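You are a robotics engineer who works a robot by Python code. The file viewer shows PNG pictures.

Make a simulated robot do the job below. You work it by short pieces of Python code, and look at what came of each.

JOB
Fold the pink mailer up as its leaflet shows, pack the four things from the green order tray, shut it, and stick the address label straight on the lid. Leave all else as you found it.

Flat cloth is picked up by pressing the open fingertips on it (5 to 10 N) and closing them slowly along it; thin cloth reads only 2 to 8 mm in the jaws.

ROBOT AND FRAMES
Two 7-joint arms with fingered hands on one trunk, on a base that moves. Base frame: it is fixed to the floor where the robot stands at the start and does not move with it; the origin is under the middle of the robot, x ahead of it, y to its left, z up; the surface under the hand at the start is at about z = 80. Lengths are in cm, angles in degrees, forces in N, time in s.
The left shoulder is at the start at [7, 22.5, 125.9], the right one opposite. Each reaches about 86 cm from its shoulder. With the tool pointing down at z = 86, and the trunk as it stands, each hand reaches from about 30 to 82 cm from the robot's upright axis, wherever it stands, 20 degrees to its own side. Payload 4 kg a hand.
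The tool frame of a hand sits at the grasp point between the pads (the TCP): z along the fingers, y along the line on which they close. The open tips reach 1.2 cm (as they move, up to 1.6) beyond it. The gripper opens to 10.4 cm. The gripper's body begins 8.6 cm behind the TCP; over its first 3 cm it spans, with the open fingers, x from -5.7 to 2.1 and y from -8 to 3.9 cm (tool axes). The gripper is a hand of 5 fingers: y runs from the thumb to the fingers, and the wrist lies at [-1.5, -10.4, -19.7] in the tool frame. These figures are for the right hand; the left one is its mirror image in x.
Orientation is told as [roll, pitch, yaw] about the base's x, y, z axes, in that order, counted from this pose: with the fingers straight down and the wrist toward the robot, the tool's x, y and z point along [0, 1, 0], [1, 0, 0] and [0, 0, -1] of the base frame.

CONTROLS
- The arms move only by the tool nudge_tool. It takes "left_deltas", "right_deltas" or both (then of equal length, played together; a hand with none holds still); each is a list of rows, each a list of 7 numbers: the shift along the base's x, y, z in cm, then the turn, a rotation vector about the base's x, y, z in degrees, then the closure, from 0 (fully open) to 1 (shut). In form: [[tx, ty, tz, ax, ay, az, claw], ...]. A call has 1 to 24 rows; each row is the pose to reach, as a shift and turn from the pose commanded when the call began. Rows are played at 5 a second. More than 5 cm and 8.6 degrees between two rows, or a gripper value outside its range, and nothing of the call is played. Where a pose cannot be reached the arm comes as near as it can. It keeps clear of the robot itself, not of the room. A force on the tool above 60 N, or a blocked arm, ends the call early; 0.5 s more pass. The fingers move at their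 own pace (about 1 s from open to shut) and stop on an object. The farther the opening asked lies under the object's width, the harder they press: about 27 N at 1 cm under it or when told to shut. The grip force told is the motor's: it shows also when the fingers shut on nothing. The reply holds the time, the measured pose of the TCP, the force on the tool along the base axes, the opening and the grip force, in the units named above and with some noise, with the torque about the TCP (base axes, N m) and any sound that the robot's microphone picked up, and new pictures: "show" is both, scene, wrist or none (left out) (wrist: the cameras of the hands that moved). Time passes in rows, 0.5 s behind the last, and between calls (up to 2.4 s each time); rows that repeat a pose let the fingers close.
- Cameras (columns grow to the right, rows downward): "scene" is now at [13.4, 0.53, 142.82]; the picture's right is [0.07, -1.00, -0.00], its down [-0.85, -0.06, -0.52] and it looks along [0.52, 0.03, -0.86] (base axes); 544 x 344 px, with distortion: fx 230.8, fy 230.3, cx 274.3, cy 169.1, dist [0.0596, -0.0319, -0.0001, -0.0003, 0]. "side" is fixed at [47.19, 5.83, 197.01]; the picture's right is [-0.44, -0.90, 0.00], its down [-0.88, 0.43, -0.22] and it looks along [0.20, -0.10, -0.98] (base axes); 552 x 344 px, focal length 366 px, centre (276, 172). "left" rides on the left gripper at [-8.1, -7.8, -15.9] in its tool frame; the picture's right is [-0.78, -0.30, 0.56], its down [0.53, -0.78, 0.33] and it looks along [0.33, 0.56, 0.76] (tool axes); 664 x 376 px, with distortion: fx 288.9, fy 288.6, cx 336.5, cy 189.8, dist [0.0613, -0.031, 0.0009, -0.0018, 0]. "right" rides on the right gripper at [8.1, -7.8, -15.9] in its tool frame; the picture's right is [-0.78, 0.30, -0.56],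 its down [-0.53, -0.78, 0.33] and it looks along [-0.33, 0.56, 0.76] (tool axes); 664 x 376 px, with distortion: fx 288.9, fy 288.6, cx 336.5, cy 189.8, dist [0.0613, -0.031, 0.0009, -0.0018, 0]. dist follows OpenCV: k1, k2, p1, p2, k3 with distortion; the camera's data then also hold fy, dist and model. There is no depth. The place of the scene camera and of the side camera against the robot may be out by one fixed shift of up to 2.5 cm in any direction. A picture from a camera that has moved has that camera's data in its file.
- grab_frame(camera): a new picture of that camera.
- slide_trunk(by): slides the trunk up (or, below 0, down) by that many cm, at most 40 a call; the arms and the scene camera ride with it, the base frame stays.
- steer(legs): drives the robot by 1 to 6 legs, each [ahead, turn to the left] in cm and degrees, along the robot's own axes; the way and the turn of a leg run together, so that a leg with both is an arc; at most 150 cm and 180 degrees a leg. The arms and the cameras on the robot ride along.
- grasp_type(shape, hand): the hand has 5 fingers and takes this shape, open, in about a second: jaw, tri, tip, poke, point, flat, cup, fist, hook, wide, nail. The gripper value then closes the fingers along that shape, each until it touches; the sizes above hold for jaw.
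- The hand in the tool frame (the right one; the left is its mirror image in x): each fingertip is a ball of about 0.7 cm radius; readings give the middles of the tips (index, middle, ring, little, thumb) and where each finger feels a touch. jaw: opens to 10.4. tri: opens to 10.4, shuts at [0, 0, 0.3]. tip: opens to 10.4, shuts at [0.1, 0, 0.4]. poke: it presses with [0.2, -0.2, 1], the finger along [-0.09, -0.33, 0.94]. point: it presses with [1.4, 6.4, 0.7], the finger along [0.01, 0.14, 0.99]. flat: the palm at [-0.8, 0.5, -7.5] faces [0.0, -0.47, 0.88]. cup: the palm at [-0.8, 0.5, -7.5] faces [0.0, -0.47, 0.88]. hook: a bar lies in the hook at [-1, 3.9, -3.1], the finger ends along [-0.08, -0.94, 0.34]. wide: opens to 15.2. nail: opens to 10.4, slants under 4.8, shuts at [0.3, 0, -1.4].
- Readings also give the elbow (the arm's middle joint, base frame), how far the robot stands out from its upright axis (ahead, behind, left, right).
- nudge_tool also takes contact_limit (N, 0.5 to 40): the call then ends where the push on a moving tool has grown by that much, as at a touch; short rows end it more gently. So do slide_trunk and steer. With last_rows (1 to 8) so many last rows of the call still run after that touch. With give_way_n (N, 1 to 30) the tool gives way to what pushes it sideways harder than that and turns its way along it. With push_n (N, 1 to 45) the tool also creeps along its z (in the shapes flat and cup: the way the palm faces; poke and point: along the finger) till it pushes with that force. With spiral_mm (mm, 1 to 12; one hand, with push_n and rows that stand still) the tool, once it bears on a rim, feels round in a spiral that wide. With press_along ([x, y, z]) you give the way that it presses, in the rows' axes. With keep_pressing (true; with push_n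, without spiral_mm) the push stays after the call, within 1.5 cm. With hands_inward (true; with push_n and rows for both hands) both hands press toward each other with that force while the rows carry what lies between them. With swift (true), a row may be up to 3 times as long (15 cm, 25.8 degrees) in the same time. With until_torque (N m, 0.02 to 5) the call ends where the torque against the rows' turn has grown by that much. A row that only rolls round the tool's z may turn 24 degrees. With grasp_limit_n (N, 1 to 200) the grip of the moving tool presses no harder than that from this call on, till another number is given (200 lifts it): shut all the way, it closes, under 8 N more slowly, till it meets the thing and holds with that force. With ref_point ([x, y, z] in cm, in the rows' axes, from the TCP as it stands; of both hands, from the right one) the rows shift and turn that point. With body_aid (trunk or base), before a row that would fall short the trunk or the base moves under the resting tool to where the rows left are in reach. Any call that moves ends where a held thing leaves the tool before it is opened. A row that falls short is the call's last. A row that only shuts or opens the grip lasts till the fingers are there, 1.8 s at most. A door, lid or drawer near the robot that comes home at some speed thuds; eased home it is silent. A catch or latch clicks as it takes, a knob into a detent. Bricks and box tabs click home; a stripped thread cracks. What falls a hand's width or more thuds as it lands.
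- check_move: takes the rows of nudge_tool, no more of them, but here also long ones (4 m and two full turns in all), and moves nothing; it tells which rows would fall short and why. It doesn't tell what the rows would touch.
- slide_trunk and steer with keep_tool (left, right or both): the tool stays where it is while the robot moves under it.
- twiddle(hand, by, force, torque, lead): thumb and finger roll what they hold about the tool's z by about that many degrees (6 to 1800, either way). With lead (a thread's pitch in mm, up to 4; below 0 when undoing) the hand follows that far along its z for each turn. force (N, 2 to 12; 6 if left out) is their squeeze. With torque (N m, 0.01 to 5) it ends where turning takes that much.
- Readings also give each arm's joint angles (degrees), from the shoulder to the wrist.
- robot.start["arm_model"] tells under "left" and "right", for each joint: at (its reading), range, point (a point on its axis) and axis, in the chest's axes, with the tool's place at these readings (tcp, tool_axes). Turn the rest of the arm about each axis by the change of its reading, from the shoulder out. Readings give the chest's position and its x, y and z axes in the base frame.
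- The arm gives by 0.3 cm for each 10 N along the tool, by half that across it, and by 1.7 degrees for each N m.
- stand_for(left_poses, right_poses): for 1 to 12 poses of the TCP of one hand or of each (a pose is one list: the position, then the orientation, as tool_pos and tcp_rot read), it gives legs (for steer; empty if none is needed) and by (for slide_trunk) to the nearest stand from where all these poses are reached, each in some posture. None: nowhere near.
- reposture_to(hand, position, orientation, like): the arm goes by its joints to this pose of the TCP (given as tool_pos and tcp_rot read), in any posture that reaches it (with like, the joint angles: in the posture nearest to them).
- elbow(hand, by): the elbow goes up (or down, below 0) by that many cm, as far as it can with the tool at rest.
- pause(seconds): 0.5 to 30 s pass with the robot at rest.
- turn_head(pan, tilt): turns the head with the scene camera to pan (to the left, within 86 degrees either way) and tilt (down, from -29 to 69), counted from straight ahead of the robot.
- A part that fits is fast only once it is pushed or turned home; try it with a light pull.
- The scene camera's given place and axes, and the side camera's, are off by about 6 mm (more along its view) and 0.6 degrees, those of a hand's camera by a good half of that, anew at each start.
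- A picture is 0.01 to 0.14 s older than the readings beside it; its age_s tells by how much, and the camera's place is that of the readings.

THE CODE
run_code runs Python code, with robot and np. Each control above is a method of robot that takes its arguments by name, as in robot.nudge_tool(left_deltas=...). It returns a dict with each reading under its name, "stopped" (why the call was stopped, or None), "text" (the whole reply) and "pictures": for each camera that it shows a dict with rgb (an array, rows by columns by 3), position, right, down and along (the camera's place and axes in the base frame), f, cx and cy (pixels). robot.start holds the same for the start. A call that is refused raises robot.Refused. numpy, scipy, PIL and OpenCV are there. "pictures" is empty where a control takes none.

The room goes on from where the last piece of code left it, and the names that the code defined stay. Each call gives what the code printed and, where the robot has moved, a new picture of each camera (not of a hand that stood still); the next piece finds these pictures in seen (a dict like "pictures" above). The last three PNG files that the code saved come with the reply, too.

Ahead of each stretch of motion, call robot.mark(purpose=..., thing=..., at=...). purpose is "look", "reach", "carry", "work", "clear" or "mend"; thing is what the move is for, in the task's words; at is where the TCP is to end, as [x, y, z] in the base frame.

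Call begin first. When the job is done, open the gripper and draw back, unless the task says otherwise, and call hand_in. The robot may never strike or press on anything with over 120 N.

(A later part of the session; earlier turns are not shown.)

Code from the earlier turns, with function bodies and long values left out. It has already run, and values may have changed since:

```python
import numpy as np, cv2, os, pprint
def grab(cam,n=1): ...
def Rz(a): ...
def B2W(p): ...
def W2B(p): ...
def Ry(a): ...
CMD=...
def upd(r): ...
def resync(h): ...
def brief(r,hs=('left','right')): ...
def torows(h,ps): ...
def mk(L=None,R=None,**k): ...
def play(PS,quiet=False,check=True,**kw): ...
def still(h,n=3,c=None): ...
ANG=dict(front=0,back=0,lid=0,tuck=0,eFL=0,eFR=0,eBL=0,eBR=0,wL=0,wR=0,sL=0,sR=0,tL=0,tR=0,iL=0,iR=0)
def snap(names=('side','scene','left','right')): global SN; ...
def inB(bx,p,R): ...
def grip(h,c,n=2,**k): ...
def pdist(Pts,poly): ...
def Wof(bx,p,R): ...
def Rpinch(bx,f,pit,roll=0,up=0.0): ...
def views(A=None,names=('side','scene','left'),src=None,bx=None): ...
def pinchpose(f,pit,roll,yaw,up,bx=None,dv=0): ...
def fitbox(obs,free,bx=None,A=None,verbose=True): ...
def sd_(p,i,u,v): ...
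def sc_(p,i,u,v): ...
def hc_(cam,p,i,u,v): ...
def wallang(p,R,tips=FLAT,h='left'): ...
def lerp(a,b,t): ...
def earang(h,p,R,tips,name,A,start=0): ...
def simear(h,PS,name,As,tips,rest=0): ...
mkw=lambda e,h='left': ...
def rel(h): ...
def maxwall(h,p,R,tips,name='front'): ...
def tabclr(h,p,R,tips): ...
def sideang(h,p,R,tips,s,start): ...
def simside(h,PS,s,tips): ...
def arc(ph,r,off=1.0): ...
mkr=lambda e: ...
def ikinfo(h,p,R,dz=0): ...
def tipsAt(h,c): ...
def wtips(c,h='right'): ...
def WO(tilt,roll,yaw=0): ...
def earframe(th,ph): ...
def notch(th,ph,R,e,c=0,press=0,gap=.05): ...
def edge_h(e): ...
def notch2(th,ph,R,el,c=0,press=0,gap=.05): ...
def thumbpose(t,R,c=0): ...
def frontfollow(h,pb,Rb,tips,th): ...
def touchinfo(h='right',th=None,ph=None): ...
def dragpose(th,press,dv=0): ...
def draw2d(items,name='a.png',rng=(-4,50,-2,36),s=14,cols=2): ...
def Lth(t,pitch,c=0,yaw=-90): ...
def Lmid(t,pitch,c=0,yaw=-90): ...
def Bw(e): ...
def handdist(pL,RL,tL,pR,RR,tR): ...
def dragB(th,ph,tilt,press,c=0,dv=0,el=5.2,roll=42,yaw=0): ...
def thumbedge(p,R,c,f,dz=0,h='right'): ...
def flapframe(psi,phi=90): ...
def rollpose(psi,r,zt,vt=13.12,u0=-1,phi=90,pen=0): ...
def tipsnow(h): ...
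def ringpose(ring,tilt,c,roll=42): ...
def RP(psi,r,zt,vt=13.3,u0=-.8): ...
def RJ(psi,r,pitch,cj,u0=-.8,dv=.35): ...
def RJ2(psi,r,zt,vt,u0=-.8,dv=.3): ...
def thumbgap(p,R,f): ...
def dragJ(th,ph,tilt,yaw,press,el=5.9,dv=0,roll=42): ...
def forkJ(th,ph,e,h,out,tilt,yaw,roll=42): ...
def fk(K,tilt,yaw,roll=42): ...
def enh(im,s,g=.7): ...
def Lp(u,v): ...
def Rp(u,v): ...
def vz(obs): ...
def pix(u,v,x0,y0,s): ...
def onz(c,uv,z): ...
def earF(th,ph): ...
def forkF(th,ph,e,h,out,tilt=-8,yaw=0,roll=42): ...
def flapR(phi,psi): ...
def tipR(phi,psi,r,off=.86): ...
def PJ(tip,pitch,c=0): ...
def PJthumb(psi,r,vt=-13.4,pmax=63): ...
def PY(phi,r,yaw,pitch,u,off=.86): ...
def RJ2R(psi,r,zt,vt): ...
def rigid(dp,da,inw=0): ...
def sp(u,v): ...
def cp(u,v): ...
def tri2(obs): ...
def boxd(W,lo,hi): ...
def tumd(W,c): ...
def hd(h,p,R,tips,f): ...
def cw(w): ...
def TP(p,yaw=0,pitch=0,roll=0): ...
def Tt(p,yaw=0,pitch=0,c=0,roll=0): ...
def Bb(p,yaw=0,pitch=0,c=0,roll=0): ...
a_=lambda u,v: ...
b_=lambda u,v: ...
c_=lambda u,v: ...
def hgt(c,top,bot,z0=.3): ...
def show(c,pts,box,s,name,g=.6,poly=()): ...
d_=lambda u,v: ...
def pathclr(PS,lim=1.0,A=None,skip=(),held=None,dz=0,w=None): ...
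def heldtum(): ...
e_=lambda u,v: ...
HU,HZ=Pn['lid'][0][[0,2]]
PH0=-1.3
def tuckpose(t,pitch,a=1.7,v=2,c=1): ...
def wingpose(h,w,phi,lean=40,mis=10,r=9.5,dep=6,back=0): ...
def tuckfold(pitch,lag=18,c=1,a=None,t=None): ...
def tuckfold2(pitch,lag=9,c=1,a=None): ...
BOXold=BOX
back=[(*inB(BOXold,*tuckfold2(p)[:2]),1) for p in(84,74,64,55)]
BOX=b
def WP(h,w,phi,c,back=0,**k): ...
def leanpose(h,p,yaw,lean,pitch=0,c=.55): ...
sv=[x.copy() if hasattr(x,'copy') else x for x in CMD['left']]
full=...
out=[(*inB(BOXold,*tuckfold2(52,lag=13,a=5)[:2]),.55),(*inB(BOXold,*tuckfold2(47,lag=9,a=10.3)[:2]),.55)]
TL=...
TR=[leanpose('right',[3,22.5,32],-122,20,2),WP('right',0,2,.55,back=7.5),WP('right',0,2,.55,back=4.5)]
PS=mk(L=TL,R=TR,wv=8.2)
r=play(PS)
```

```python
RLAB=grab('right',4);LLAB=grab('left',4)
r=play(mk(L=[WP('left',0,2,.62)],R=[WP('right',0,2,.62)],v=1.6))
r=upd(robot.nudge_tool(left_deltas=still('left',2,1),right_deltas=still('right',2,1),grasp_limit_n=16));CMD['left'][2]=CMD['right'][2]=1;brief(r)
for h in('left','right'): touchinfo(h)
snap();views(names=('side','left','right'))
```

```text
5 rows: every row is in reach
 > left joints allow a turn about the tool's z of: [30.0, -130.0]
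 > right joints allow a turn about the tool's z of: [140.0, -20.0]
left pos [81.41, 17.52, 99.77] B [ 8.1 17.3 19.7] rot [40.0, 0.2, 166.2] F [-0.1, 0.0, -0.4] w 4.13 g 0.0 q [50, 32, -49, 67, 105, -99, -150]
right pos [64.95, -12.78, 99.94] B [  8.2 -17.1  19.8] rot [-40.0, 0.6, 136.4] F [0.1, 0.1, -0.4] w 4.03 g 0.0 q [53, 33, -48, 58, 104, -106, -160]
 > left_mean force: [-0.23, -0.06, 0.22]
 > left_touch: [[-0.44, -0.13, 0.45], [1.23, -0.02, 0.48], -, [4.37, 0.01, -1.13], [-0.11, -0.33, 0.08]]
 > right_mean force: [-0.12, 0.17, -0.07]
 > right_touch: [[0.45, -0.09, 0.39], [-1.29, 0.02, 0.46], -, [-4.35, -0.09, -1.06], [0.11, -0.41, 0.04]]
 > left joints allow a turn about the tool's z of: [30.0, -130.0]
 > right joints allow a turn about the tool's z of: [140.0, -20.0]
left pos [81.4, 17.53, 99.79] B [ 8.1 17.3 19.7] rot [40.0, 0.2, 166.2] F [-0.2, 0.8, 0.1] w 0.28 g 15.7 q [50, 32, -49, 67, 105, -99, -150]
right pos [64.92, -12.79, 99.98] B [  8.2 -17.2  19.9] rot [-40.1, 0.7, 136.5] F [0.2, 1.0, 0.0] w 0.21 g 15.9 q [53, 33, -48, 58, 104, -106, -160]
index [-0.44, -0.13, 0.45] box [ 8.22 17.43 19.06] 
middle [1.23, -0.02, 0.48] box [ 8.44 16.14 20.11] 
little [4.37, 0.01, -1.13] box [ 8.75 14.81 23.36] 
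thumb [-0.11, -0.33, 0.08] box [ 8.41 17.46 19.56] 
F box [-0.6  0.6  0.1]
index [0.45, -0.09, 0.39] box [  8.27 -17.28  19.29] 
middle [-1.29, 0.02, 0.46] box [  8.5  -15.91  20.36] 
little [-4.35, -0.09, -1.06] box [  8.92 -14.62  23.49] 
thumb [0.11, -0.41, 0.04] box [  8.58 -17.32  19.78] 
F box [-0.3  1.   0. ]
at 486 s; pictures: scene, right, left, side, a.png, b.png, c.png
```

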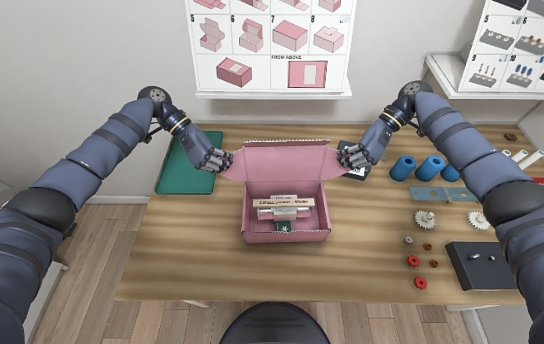

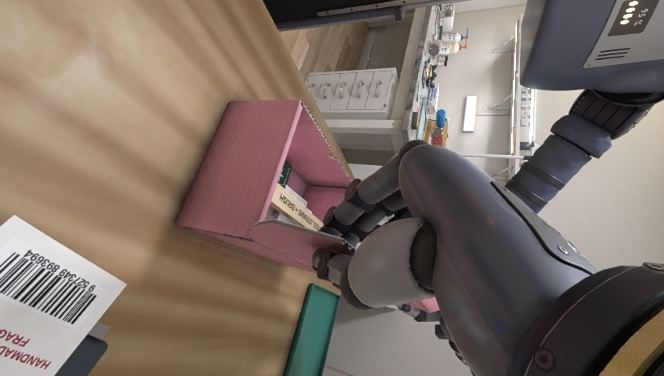

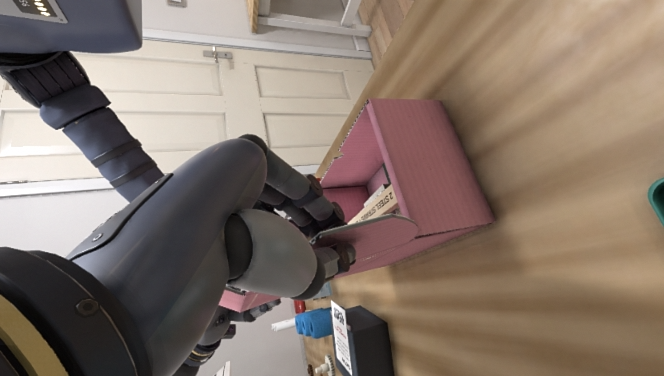

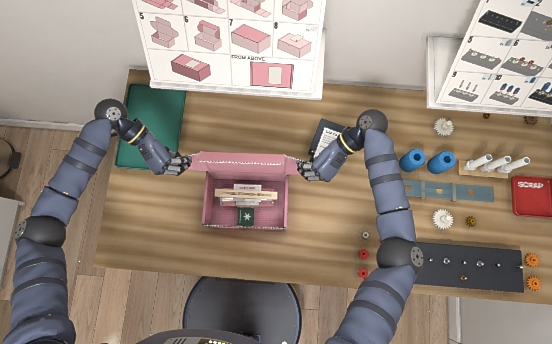

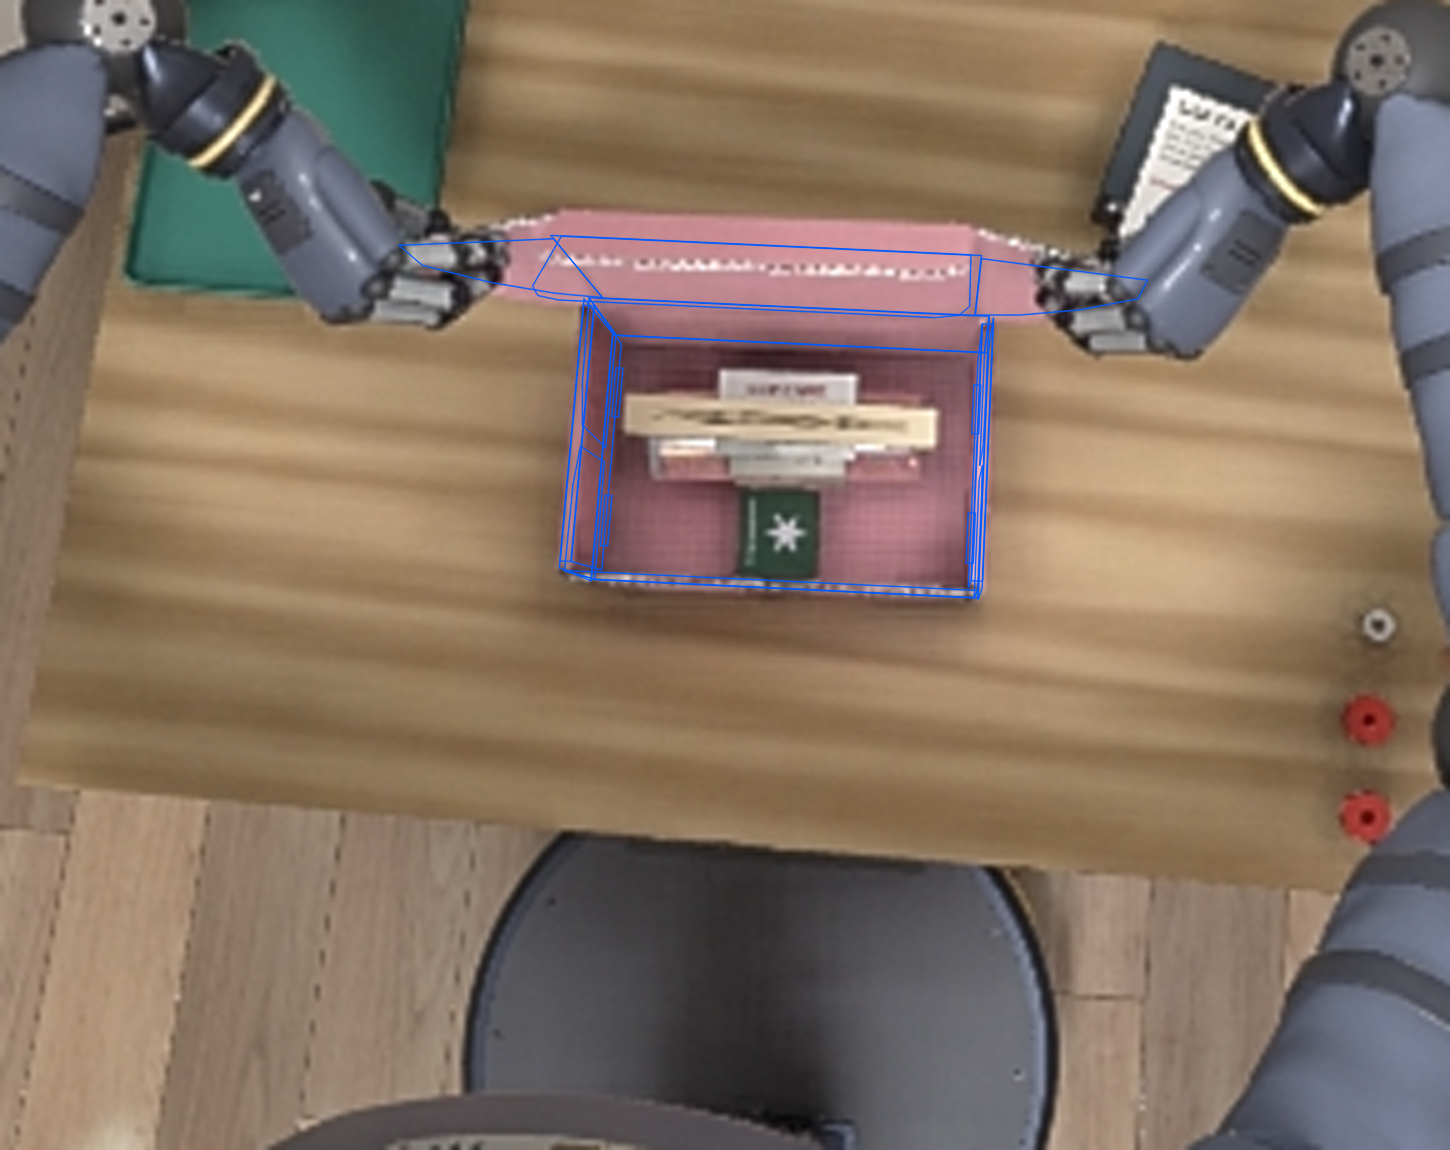

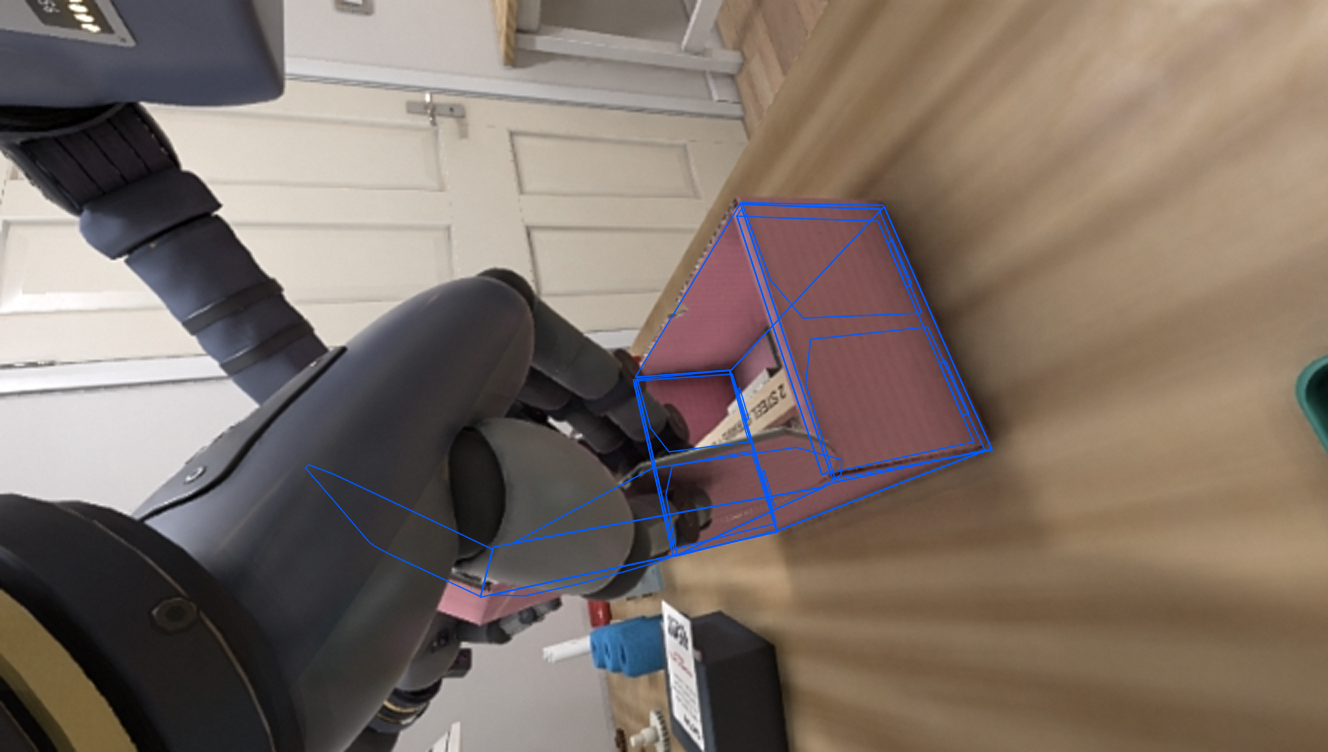

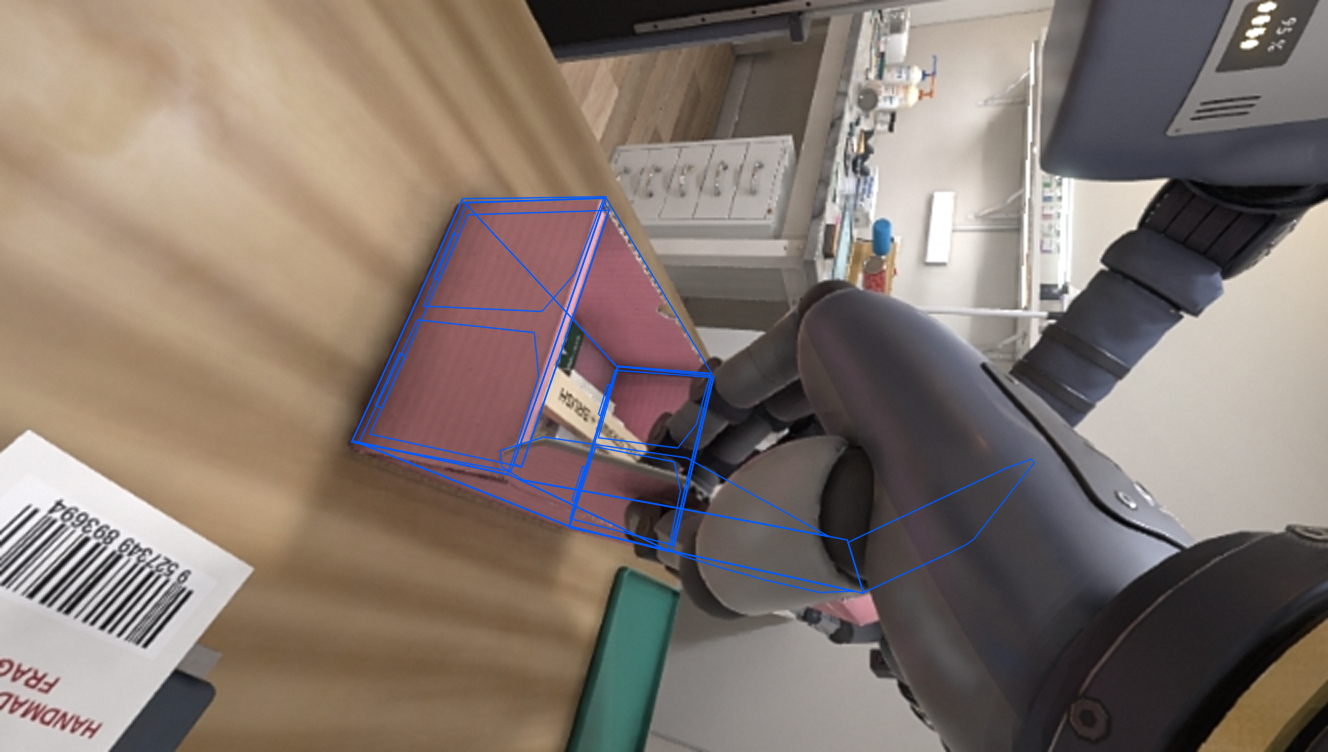

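```python
def WF(h,w,phi):
    "frame (p,R) of the wing in box coordinates"
    s=1 if h=='left' else -1
    RL=Ry(-phi-PH0);return np.array([HU,0,HZ])+RL@np.array([0,s*11.15,0]),RL@Rz(s*w)
GW={}
for h in('left','right'):
    resync(h);p,R=rel(h);o,F=WF(h,7,-3);GW[h]=(F.T@(p-o),F.T@R);print(h,GW[h][0].round(2))
def WG(h,w,phi,c=1,back=0,dz=0):
    o,F=WF(h,w,phi);R=F@GW[h][1];return (*inB(BOX,o+F@GW[h][0]-back*R[:,2]+[0,0,dz],R),c)
seq=[(w,-3+3*min(1,(w-7)/40)) for w in(17,27,37,47,57,67,77,87,97)]
PS=mk(L=[WG('left',*s) for s in seq],R=[WG('right',*s) for s in seq],wv=5.5)
pathclr(PS,2,A={'wL':97,'wR':97},skip=('wL','wR'))
robot.mark(purpose='work',thing='lid wings of the mailer',at=np.round(WG('left',97,0)[0],1).tolist())
r=play(PS)
for h in('left','right'): touchinfo(h)
snap();views({'wL':97,'wR':97,'lid':0},names=('side','scene','left'))
```

```text
left [0.03 6.24 9.46]
right [ 0.08 -6.05  9.66]
left 18 {}
right 18 {'tuck': (1.8, 'little', 17)}
18 rows: every row is in reach
 > left_touch: [[-0.5, -0.01, 0.33], [1.13, 0.01, 0.35], -, [4.3, -0.08, -1.18], [-0.03, -0.31, 0.2]]
 > right_touch: [[0.48, -0.16, 0.51], [-1.29, -0.13, 0.55], [-2.76, -0.02, -0.04], [-4.3, -0.09, -1.12], [0.02, -0.49, 0.27]]
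 > left joints allow a turn about the tool's z of: [240.0, -70.0]
 > right joints allow a turn about the tool's z of: [70.0, -230.0]
left pos [72.6, 14.23, 99.85] B [ 2.  10.2 19.8] rot [39.8, 4.7, -103.8] F [0.1, -0.4, 0.1] w 0.03 g 16.0 q [17, 28, -45, 126, 13, -70, -31]
right pos [62.89, -3.92, 100.05] B [  2.2 -10.4  20. ] rot [-40.1, 5.3, 46.6] F [0.3, 1.7, -0.4] w 0.02 g 15.9 q [16, 40, -39, 127, 26, -62, -36]
index [-0.5, -0.01, 0.33] box [ 1.78 10.24 19.18] 
middle [1.13, 0.01, 0.35] box [ 3.03 10.46 20.2 ] 
little [4.3, -0.08, -1.18] box [ 4.49 10.67 23.4 ] 
thumb [-0.03, -0.31, 0.2] box [ 1.98 10.57 19.6 ] 
F box [ 0.3 -0.3  0.1]
index [0.48, -0.16, 0.51] box [  2.06 -10.56  19.27] 
middle [-1.29, -0.13, 0.55] box [  3.43 -10.78  20.37] 
ring [-2.76, -0.02, -0.04] box [  4.21 -10.74  21.75] 
little [-4.3, -0.09, -1.12] box [  4.7  -10.77  23.57] 
thumb [0.02, -0.49, 0.27] box [  2.18 -10.89  19.78] 
F box [-0.6  1.6 -0.4]
at 491 s; pictures: scene, right, left, side, a.png, b.png, c.png
```

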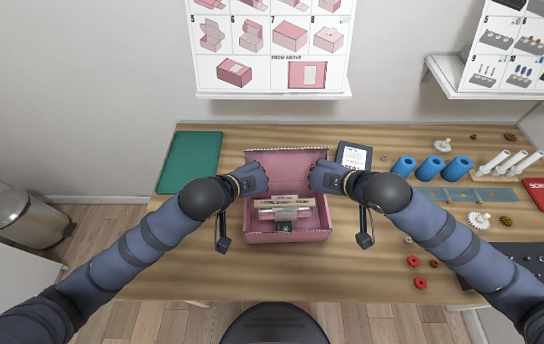

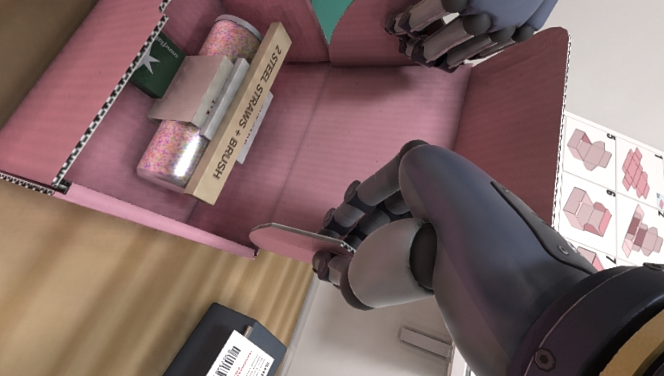

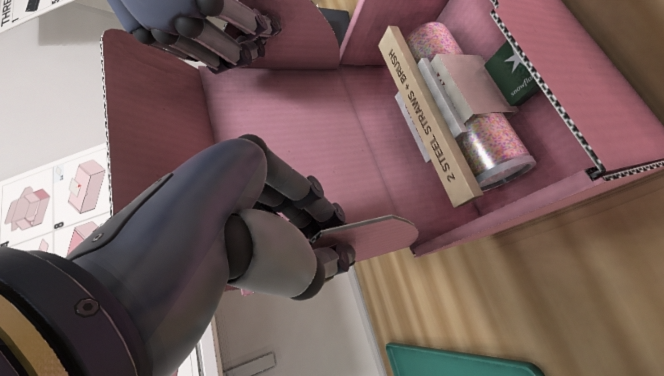

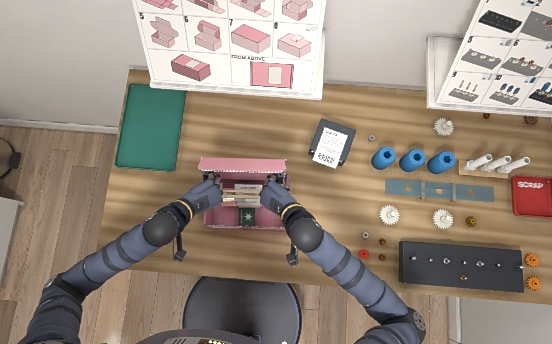

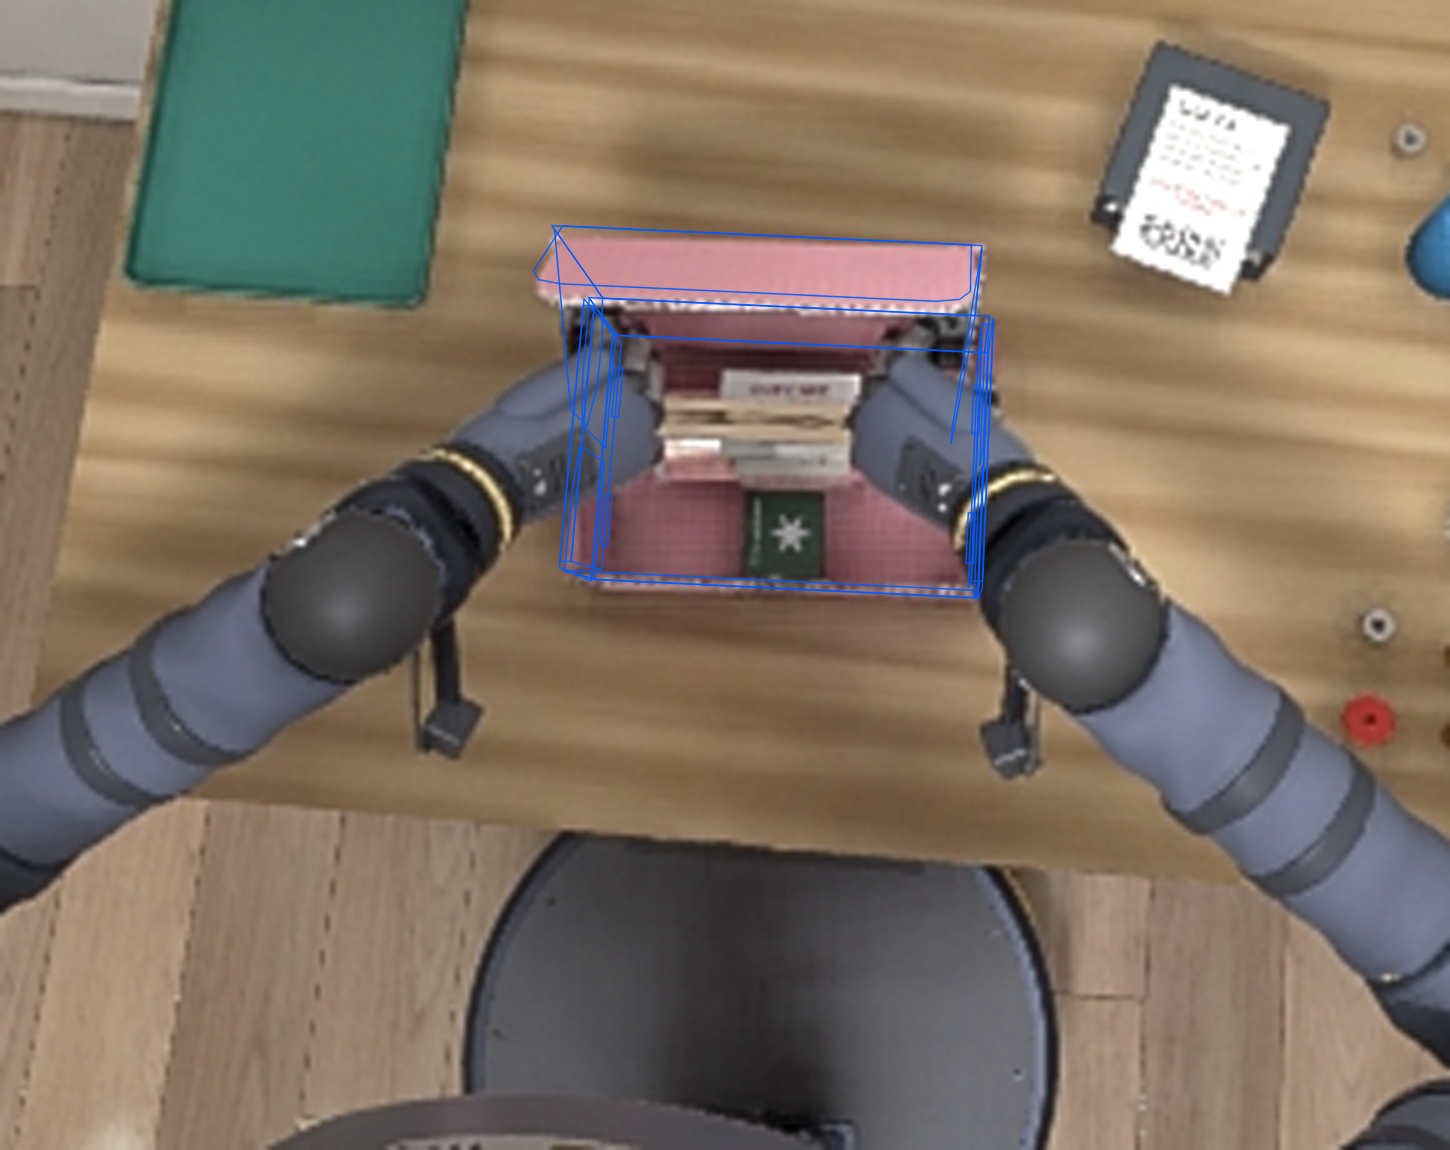

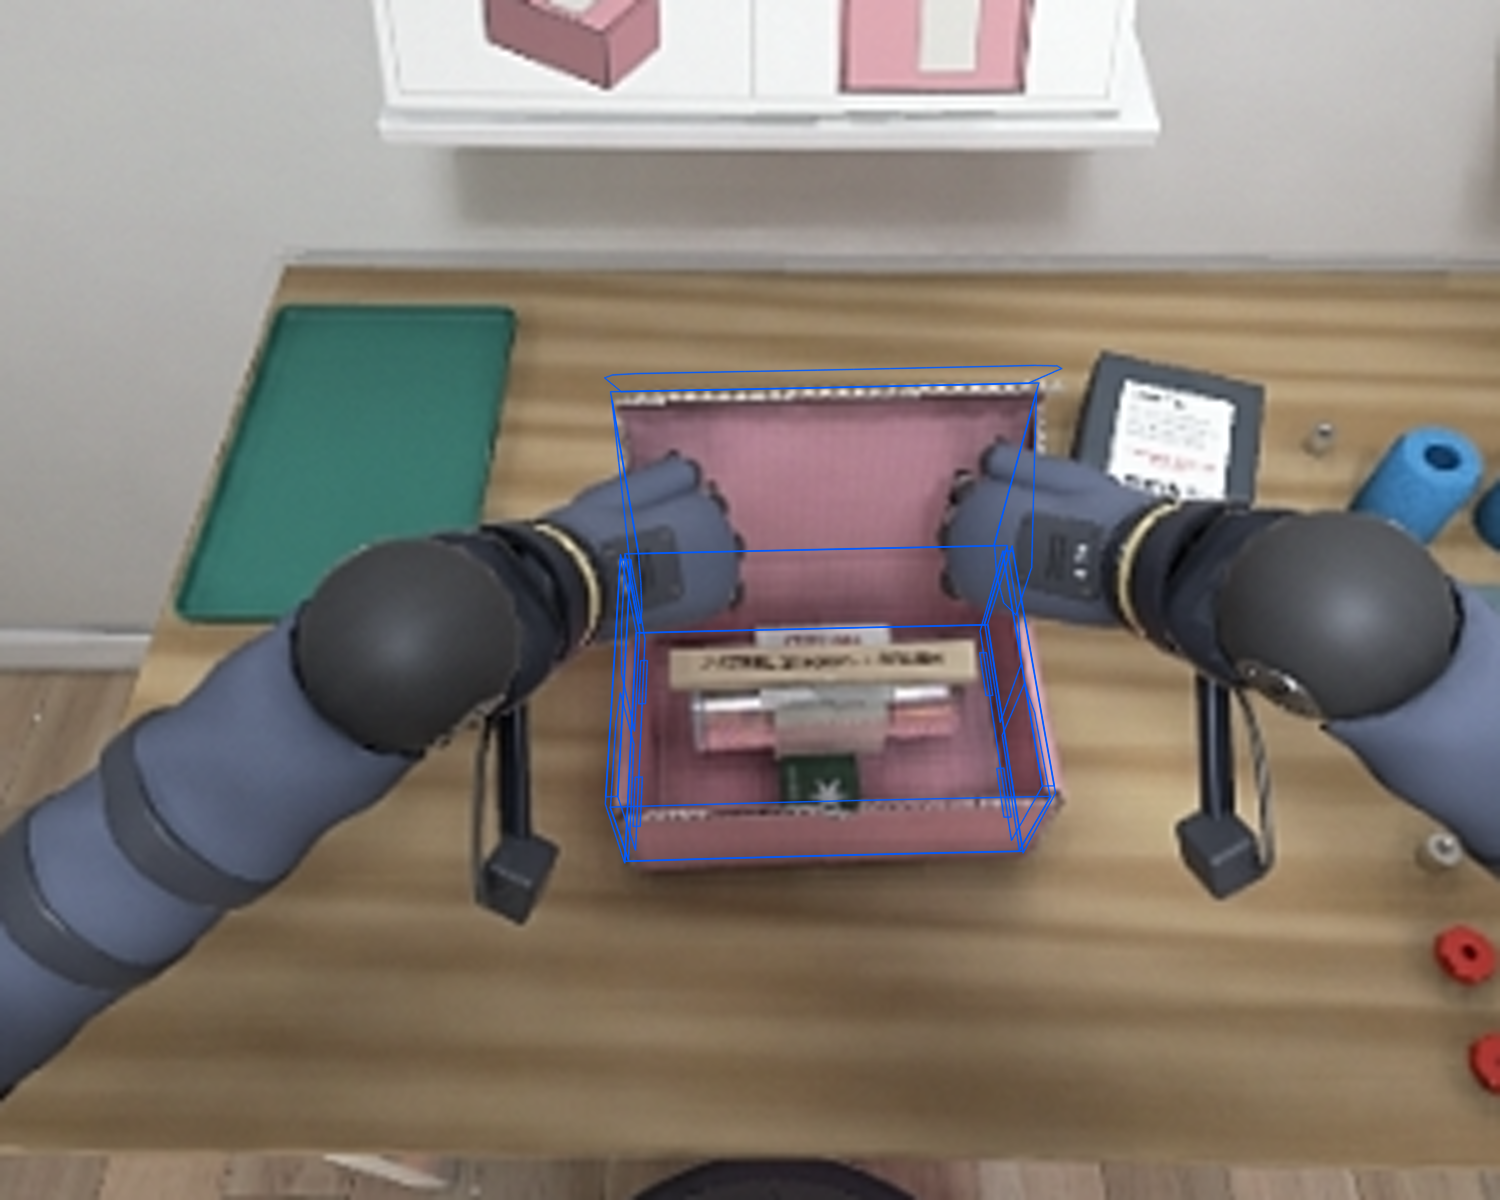

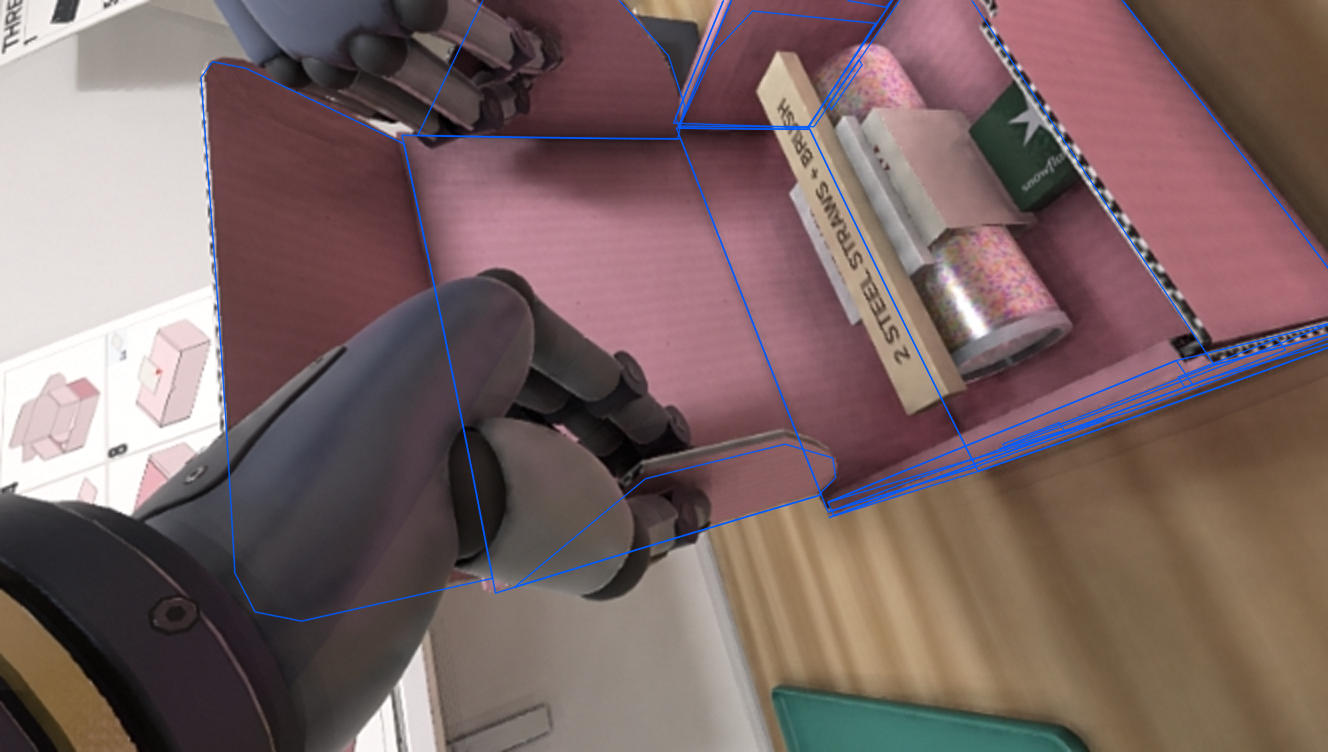

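```python
BOX={'o':B2W([-.1,-.2,0]),'a':BOX['a']+.3}
for h in('left','right'):
    p,R=CMD[h][:2];p,R=W2B(p),Rz(-BOX['a'])@R;o,F=WF(h,97,0.5);GW[h]=(F.T@(p-o),F.T@R);print(h,GW[h][0].round(2))
seq=[(97,7),(97,14),(96.5,21),(96,28),(95,35),(93.5,43)]
PS=mk(L=[WG('left',*s) for s in seq],R=[WG('right',*s) for s in seq],wv=4.5)
pathclr({h:v[-1:] for h,v in PS.items()},2,A={'wL':94,'wR':94,'lid':43},skip=('wL','wR'))
robot.mark(purpose='work',thing='lid of the mailer',at=np.round(WG('left',93.5,43)[0],1).tolist())
r=play(PS,contact_limit=9)
snap();views({'wL':94,'wR':94,'lid':43},names=('side','left','right'))
```

```text
left [0.18 5.98 9.52]
right [-0.12 -5.94  9.71]
left 1 {'front': (1.7, 'thumb', 0), 'sL': (1.6, 'thumb', 0), 'tL': (1.6, 'thumb', 0), 'iL': (1.6, 'index', 0)}
right 1 {'front': (1.9, 'thumb', 0), 'sR': (1.8, 'thumb', 0), 'tR': (1.8, 'thumb', 0), 'iR': (1.8, 'thumb', 0)}
11 rows: every row is in reach
 > left_touch: [[-0.64, -0.08, 0.44], [1.25, 0.09, 0.37], -, [4.32, -0.09, -1.2], [0.01, -0.46, 0.21]]
 > right_touch: [[0.48, -0.24, 0.44], [-1.27, 0.01, 0.51], [-2.73, -0.05, -0.09], [-4.2, -0.16, -1.13], [0.0, -0.49, 0.23]]
 > left joints allow a turn about the tool's z of: [0.0, 0.0]
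 > right joints allow a turn about the tool's z of: [70.0, -180.0]
left pos [68.3, 16.96, 93.34] B [-3.  10.8 13.2] rot [81.4, -3.7, -107.0] F [-0.2, -1.3, 2.2] w 0.04 g 16.1 q [-33, -7, -12, 110, -80, 17, -17]
right pos [58.14, -1.83, 93.49] B [ -3.  -10.6  13.4] rot [-81.4, -3.4, 49.7] F [1.0, 2.0, 0.7] w 0.02 g 15.9 q [-29, 18, -16, 111, -37, 9, -39]
at 496 s; pictures: scene, right, left, side, a.png, b.png, c.png
```

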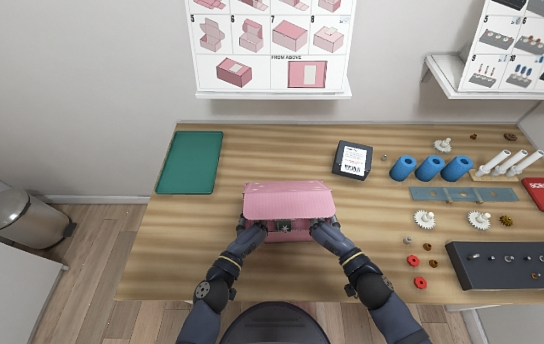

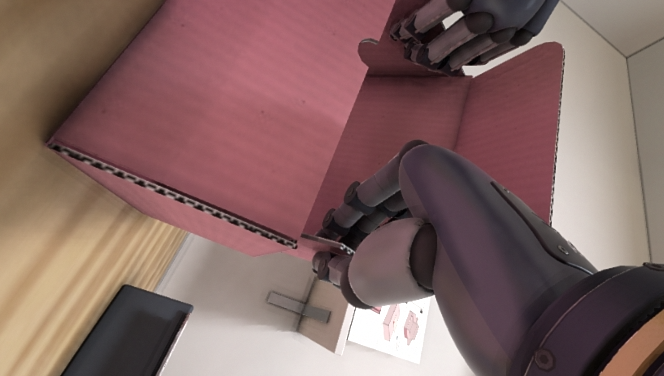

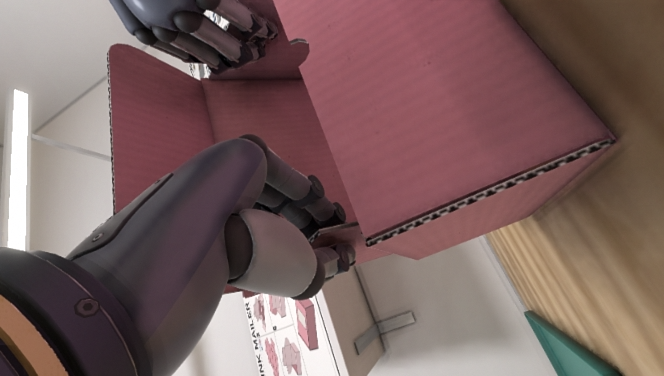

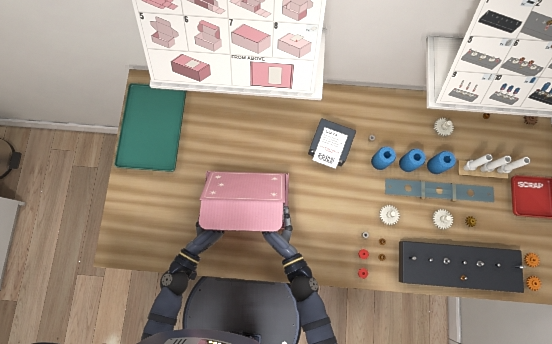

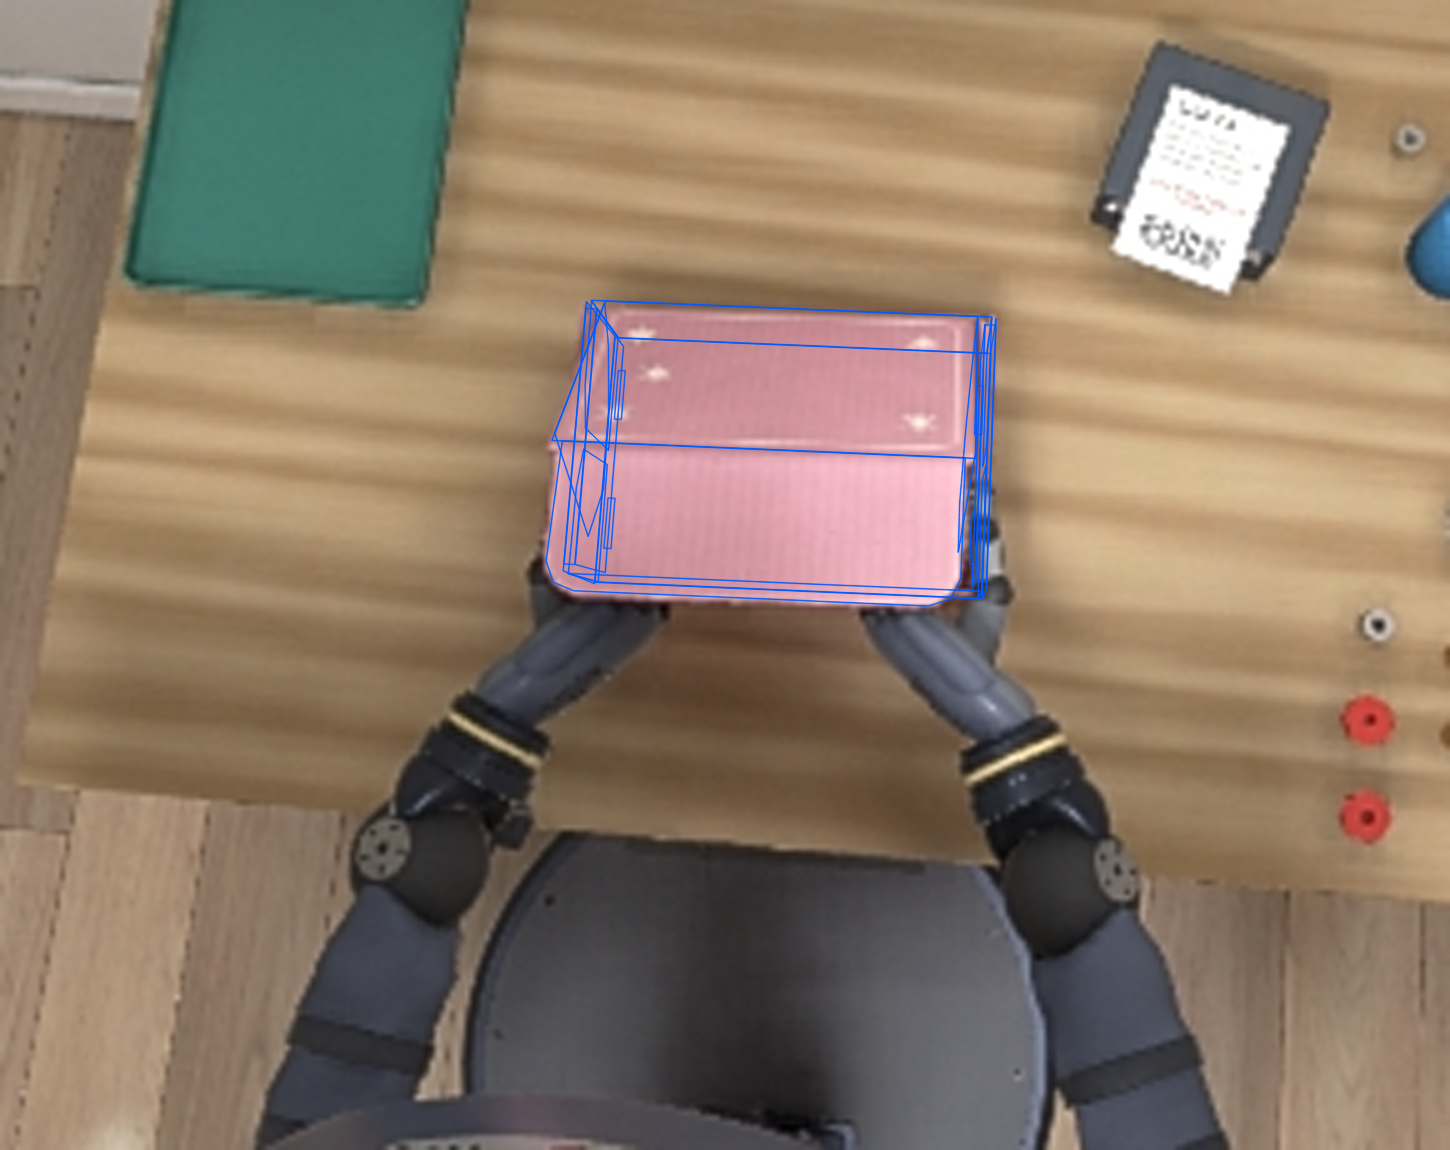

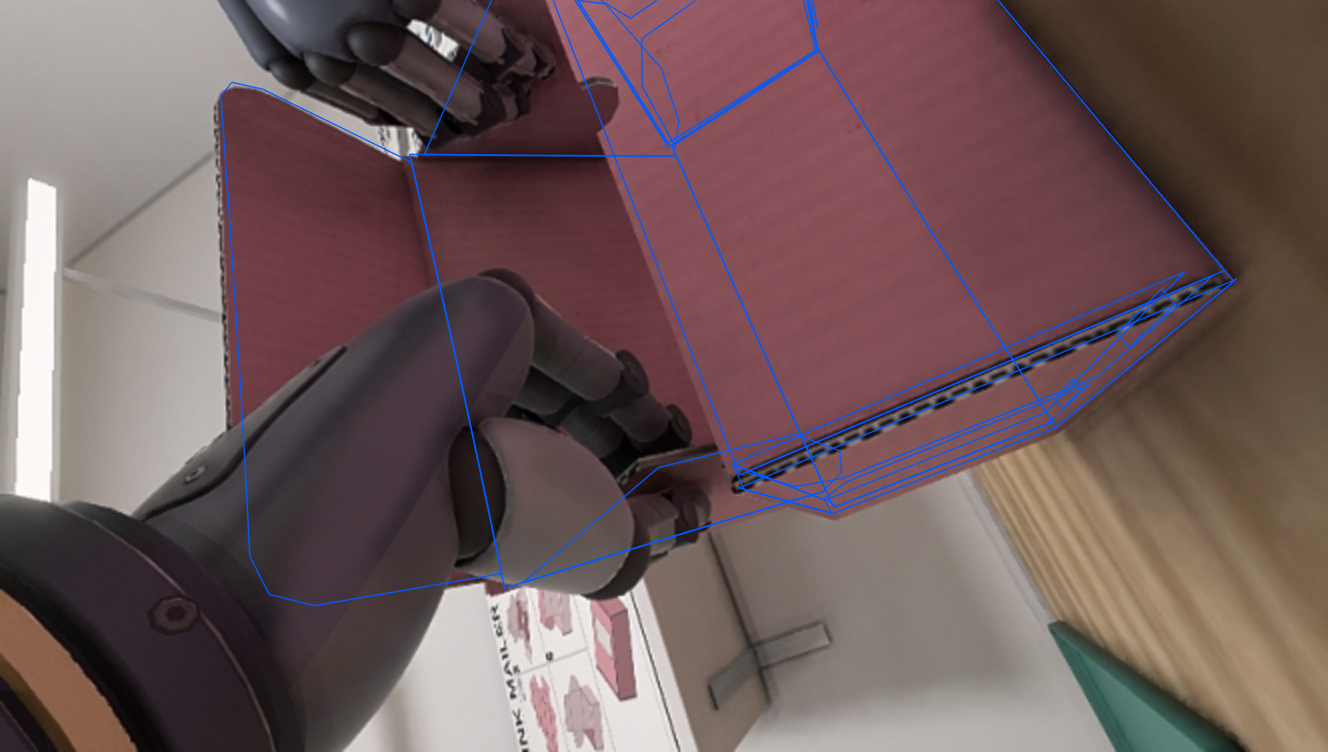

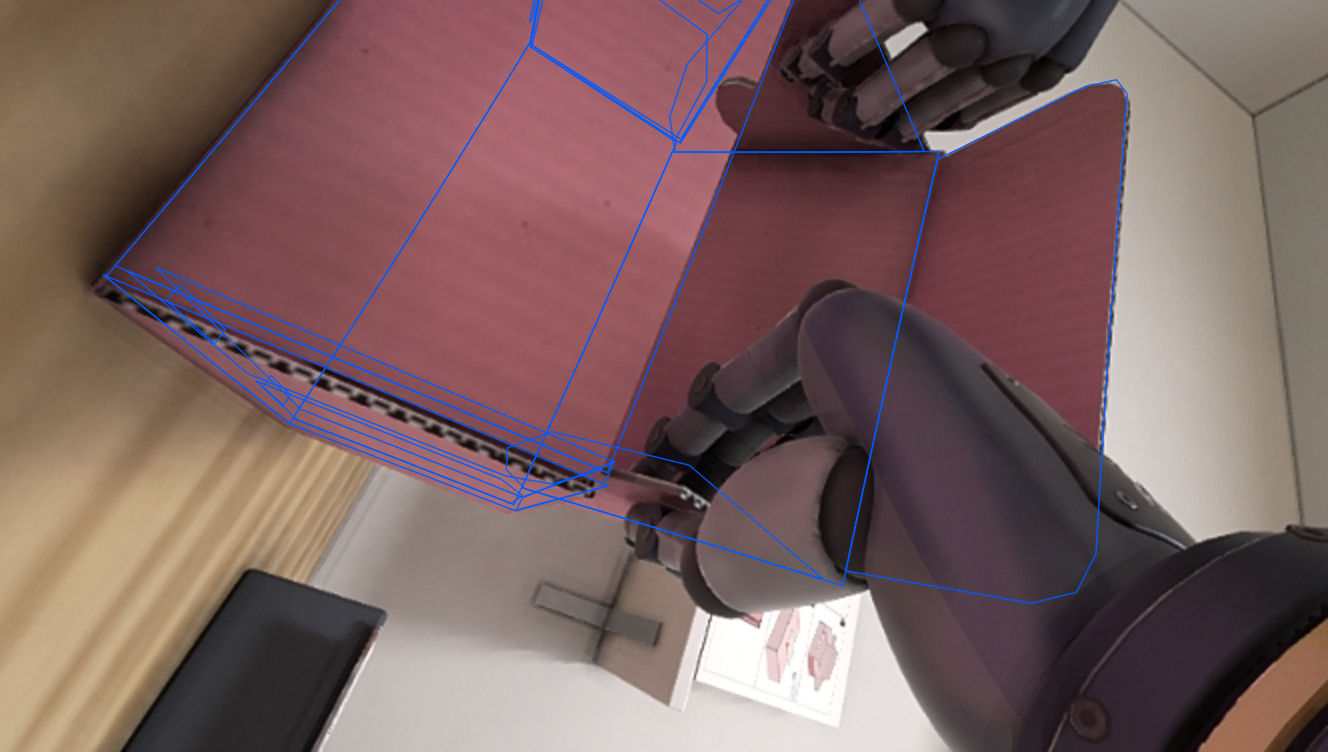

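```python
robot.mark(purpose='clear',thing='lid wings of the mailer',at=np.round(WG('left',93.5,43,back=8)[0],1).tolist())
r=upd(robot.nudge_tool(left_deltas=still('left',1,.62),right_deltas=still('right',1,.62),grasp_limit_n=200));CMD['left'][2]=CMD['right'][2]=.62;brief(r)
ANG.update(wL=89,wR=89,lid=43,tuck=36)
snap();views(names=('side','left','right'))
```

```text
> left_mean force: [-0.21, 0.09, 0.8]
 > right_mean force: [0.01, 0.6, 0.02]
 > left joints allow a turn about the tool's z of: [0.0, 0.0]
 > right joints allow a turn about the tool's z of: [70.0, -180.0]
left pos [68.48, 16.86, 93.34] B [-2.8 10.8 13.2] rot [81.2, -4.0, -106.8] F [-0.2, 0.9, 0.0] w 3.86 g 0.0 q [-33, -7, -12, 110, -79, 17, -17]
right pos [58.07, -1.86, 93.38] B [ -3.  -10.6  13.3] rot [-81.4, -4.0, 49.7] F [-0.7, 0.4, -0.1] w 4.04 g 0.0 q [-28, 18, -16, 111, -37, 9, -39]
at 497 s; pictures: scene, right, left, side, a.png, b.png, c.png
```

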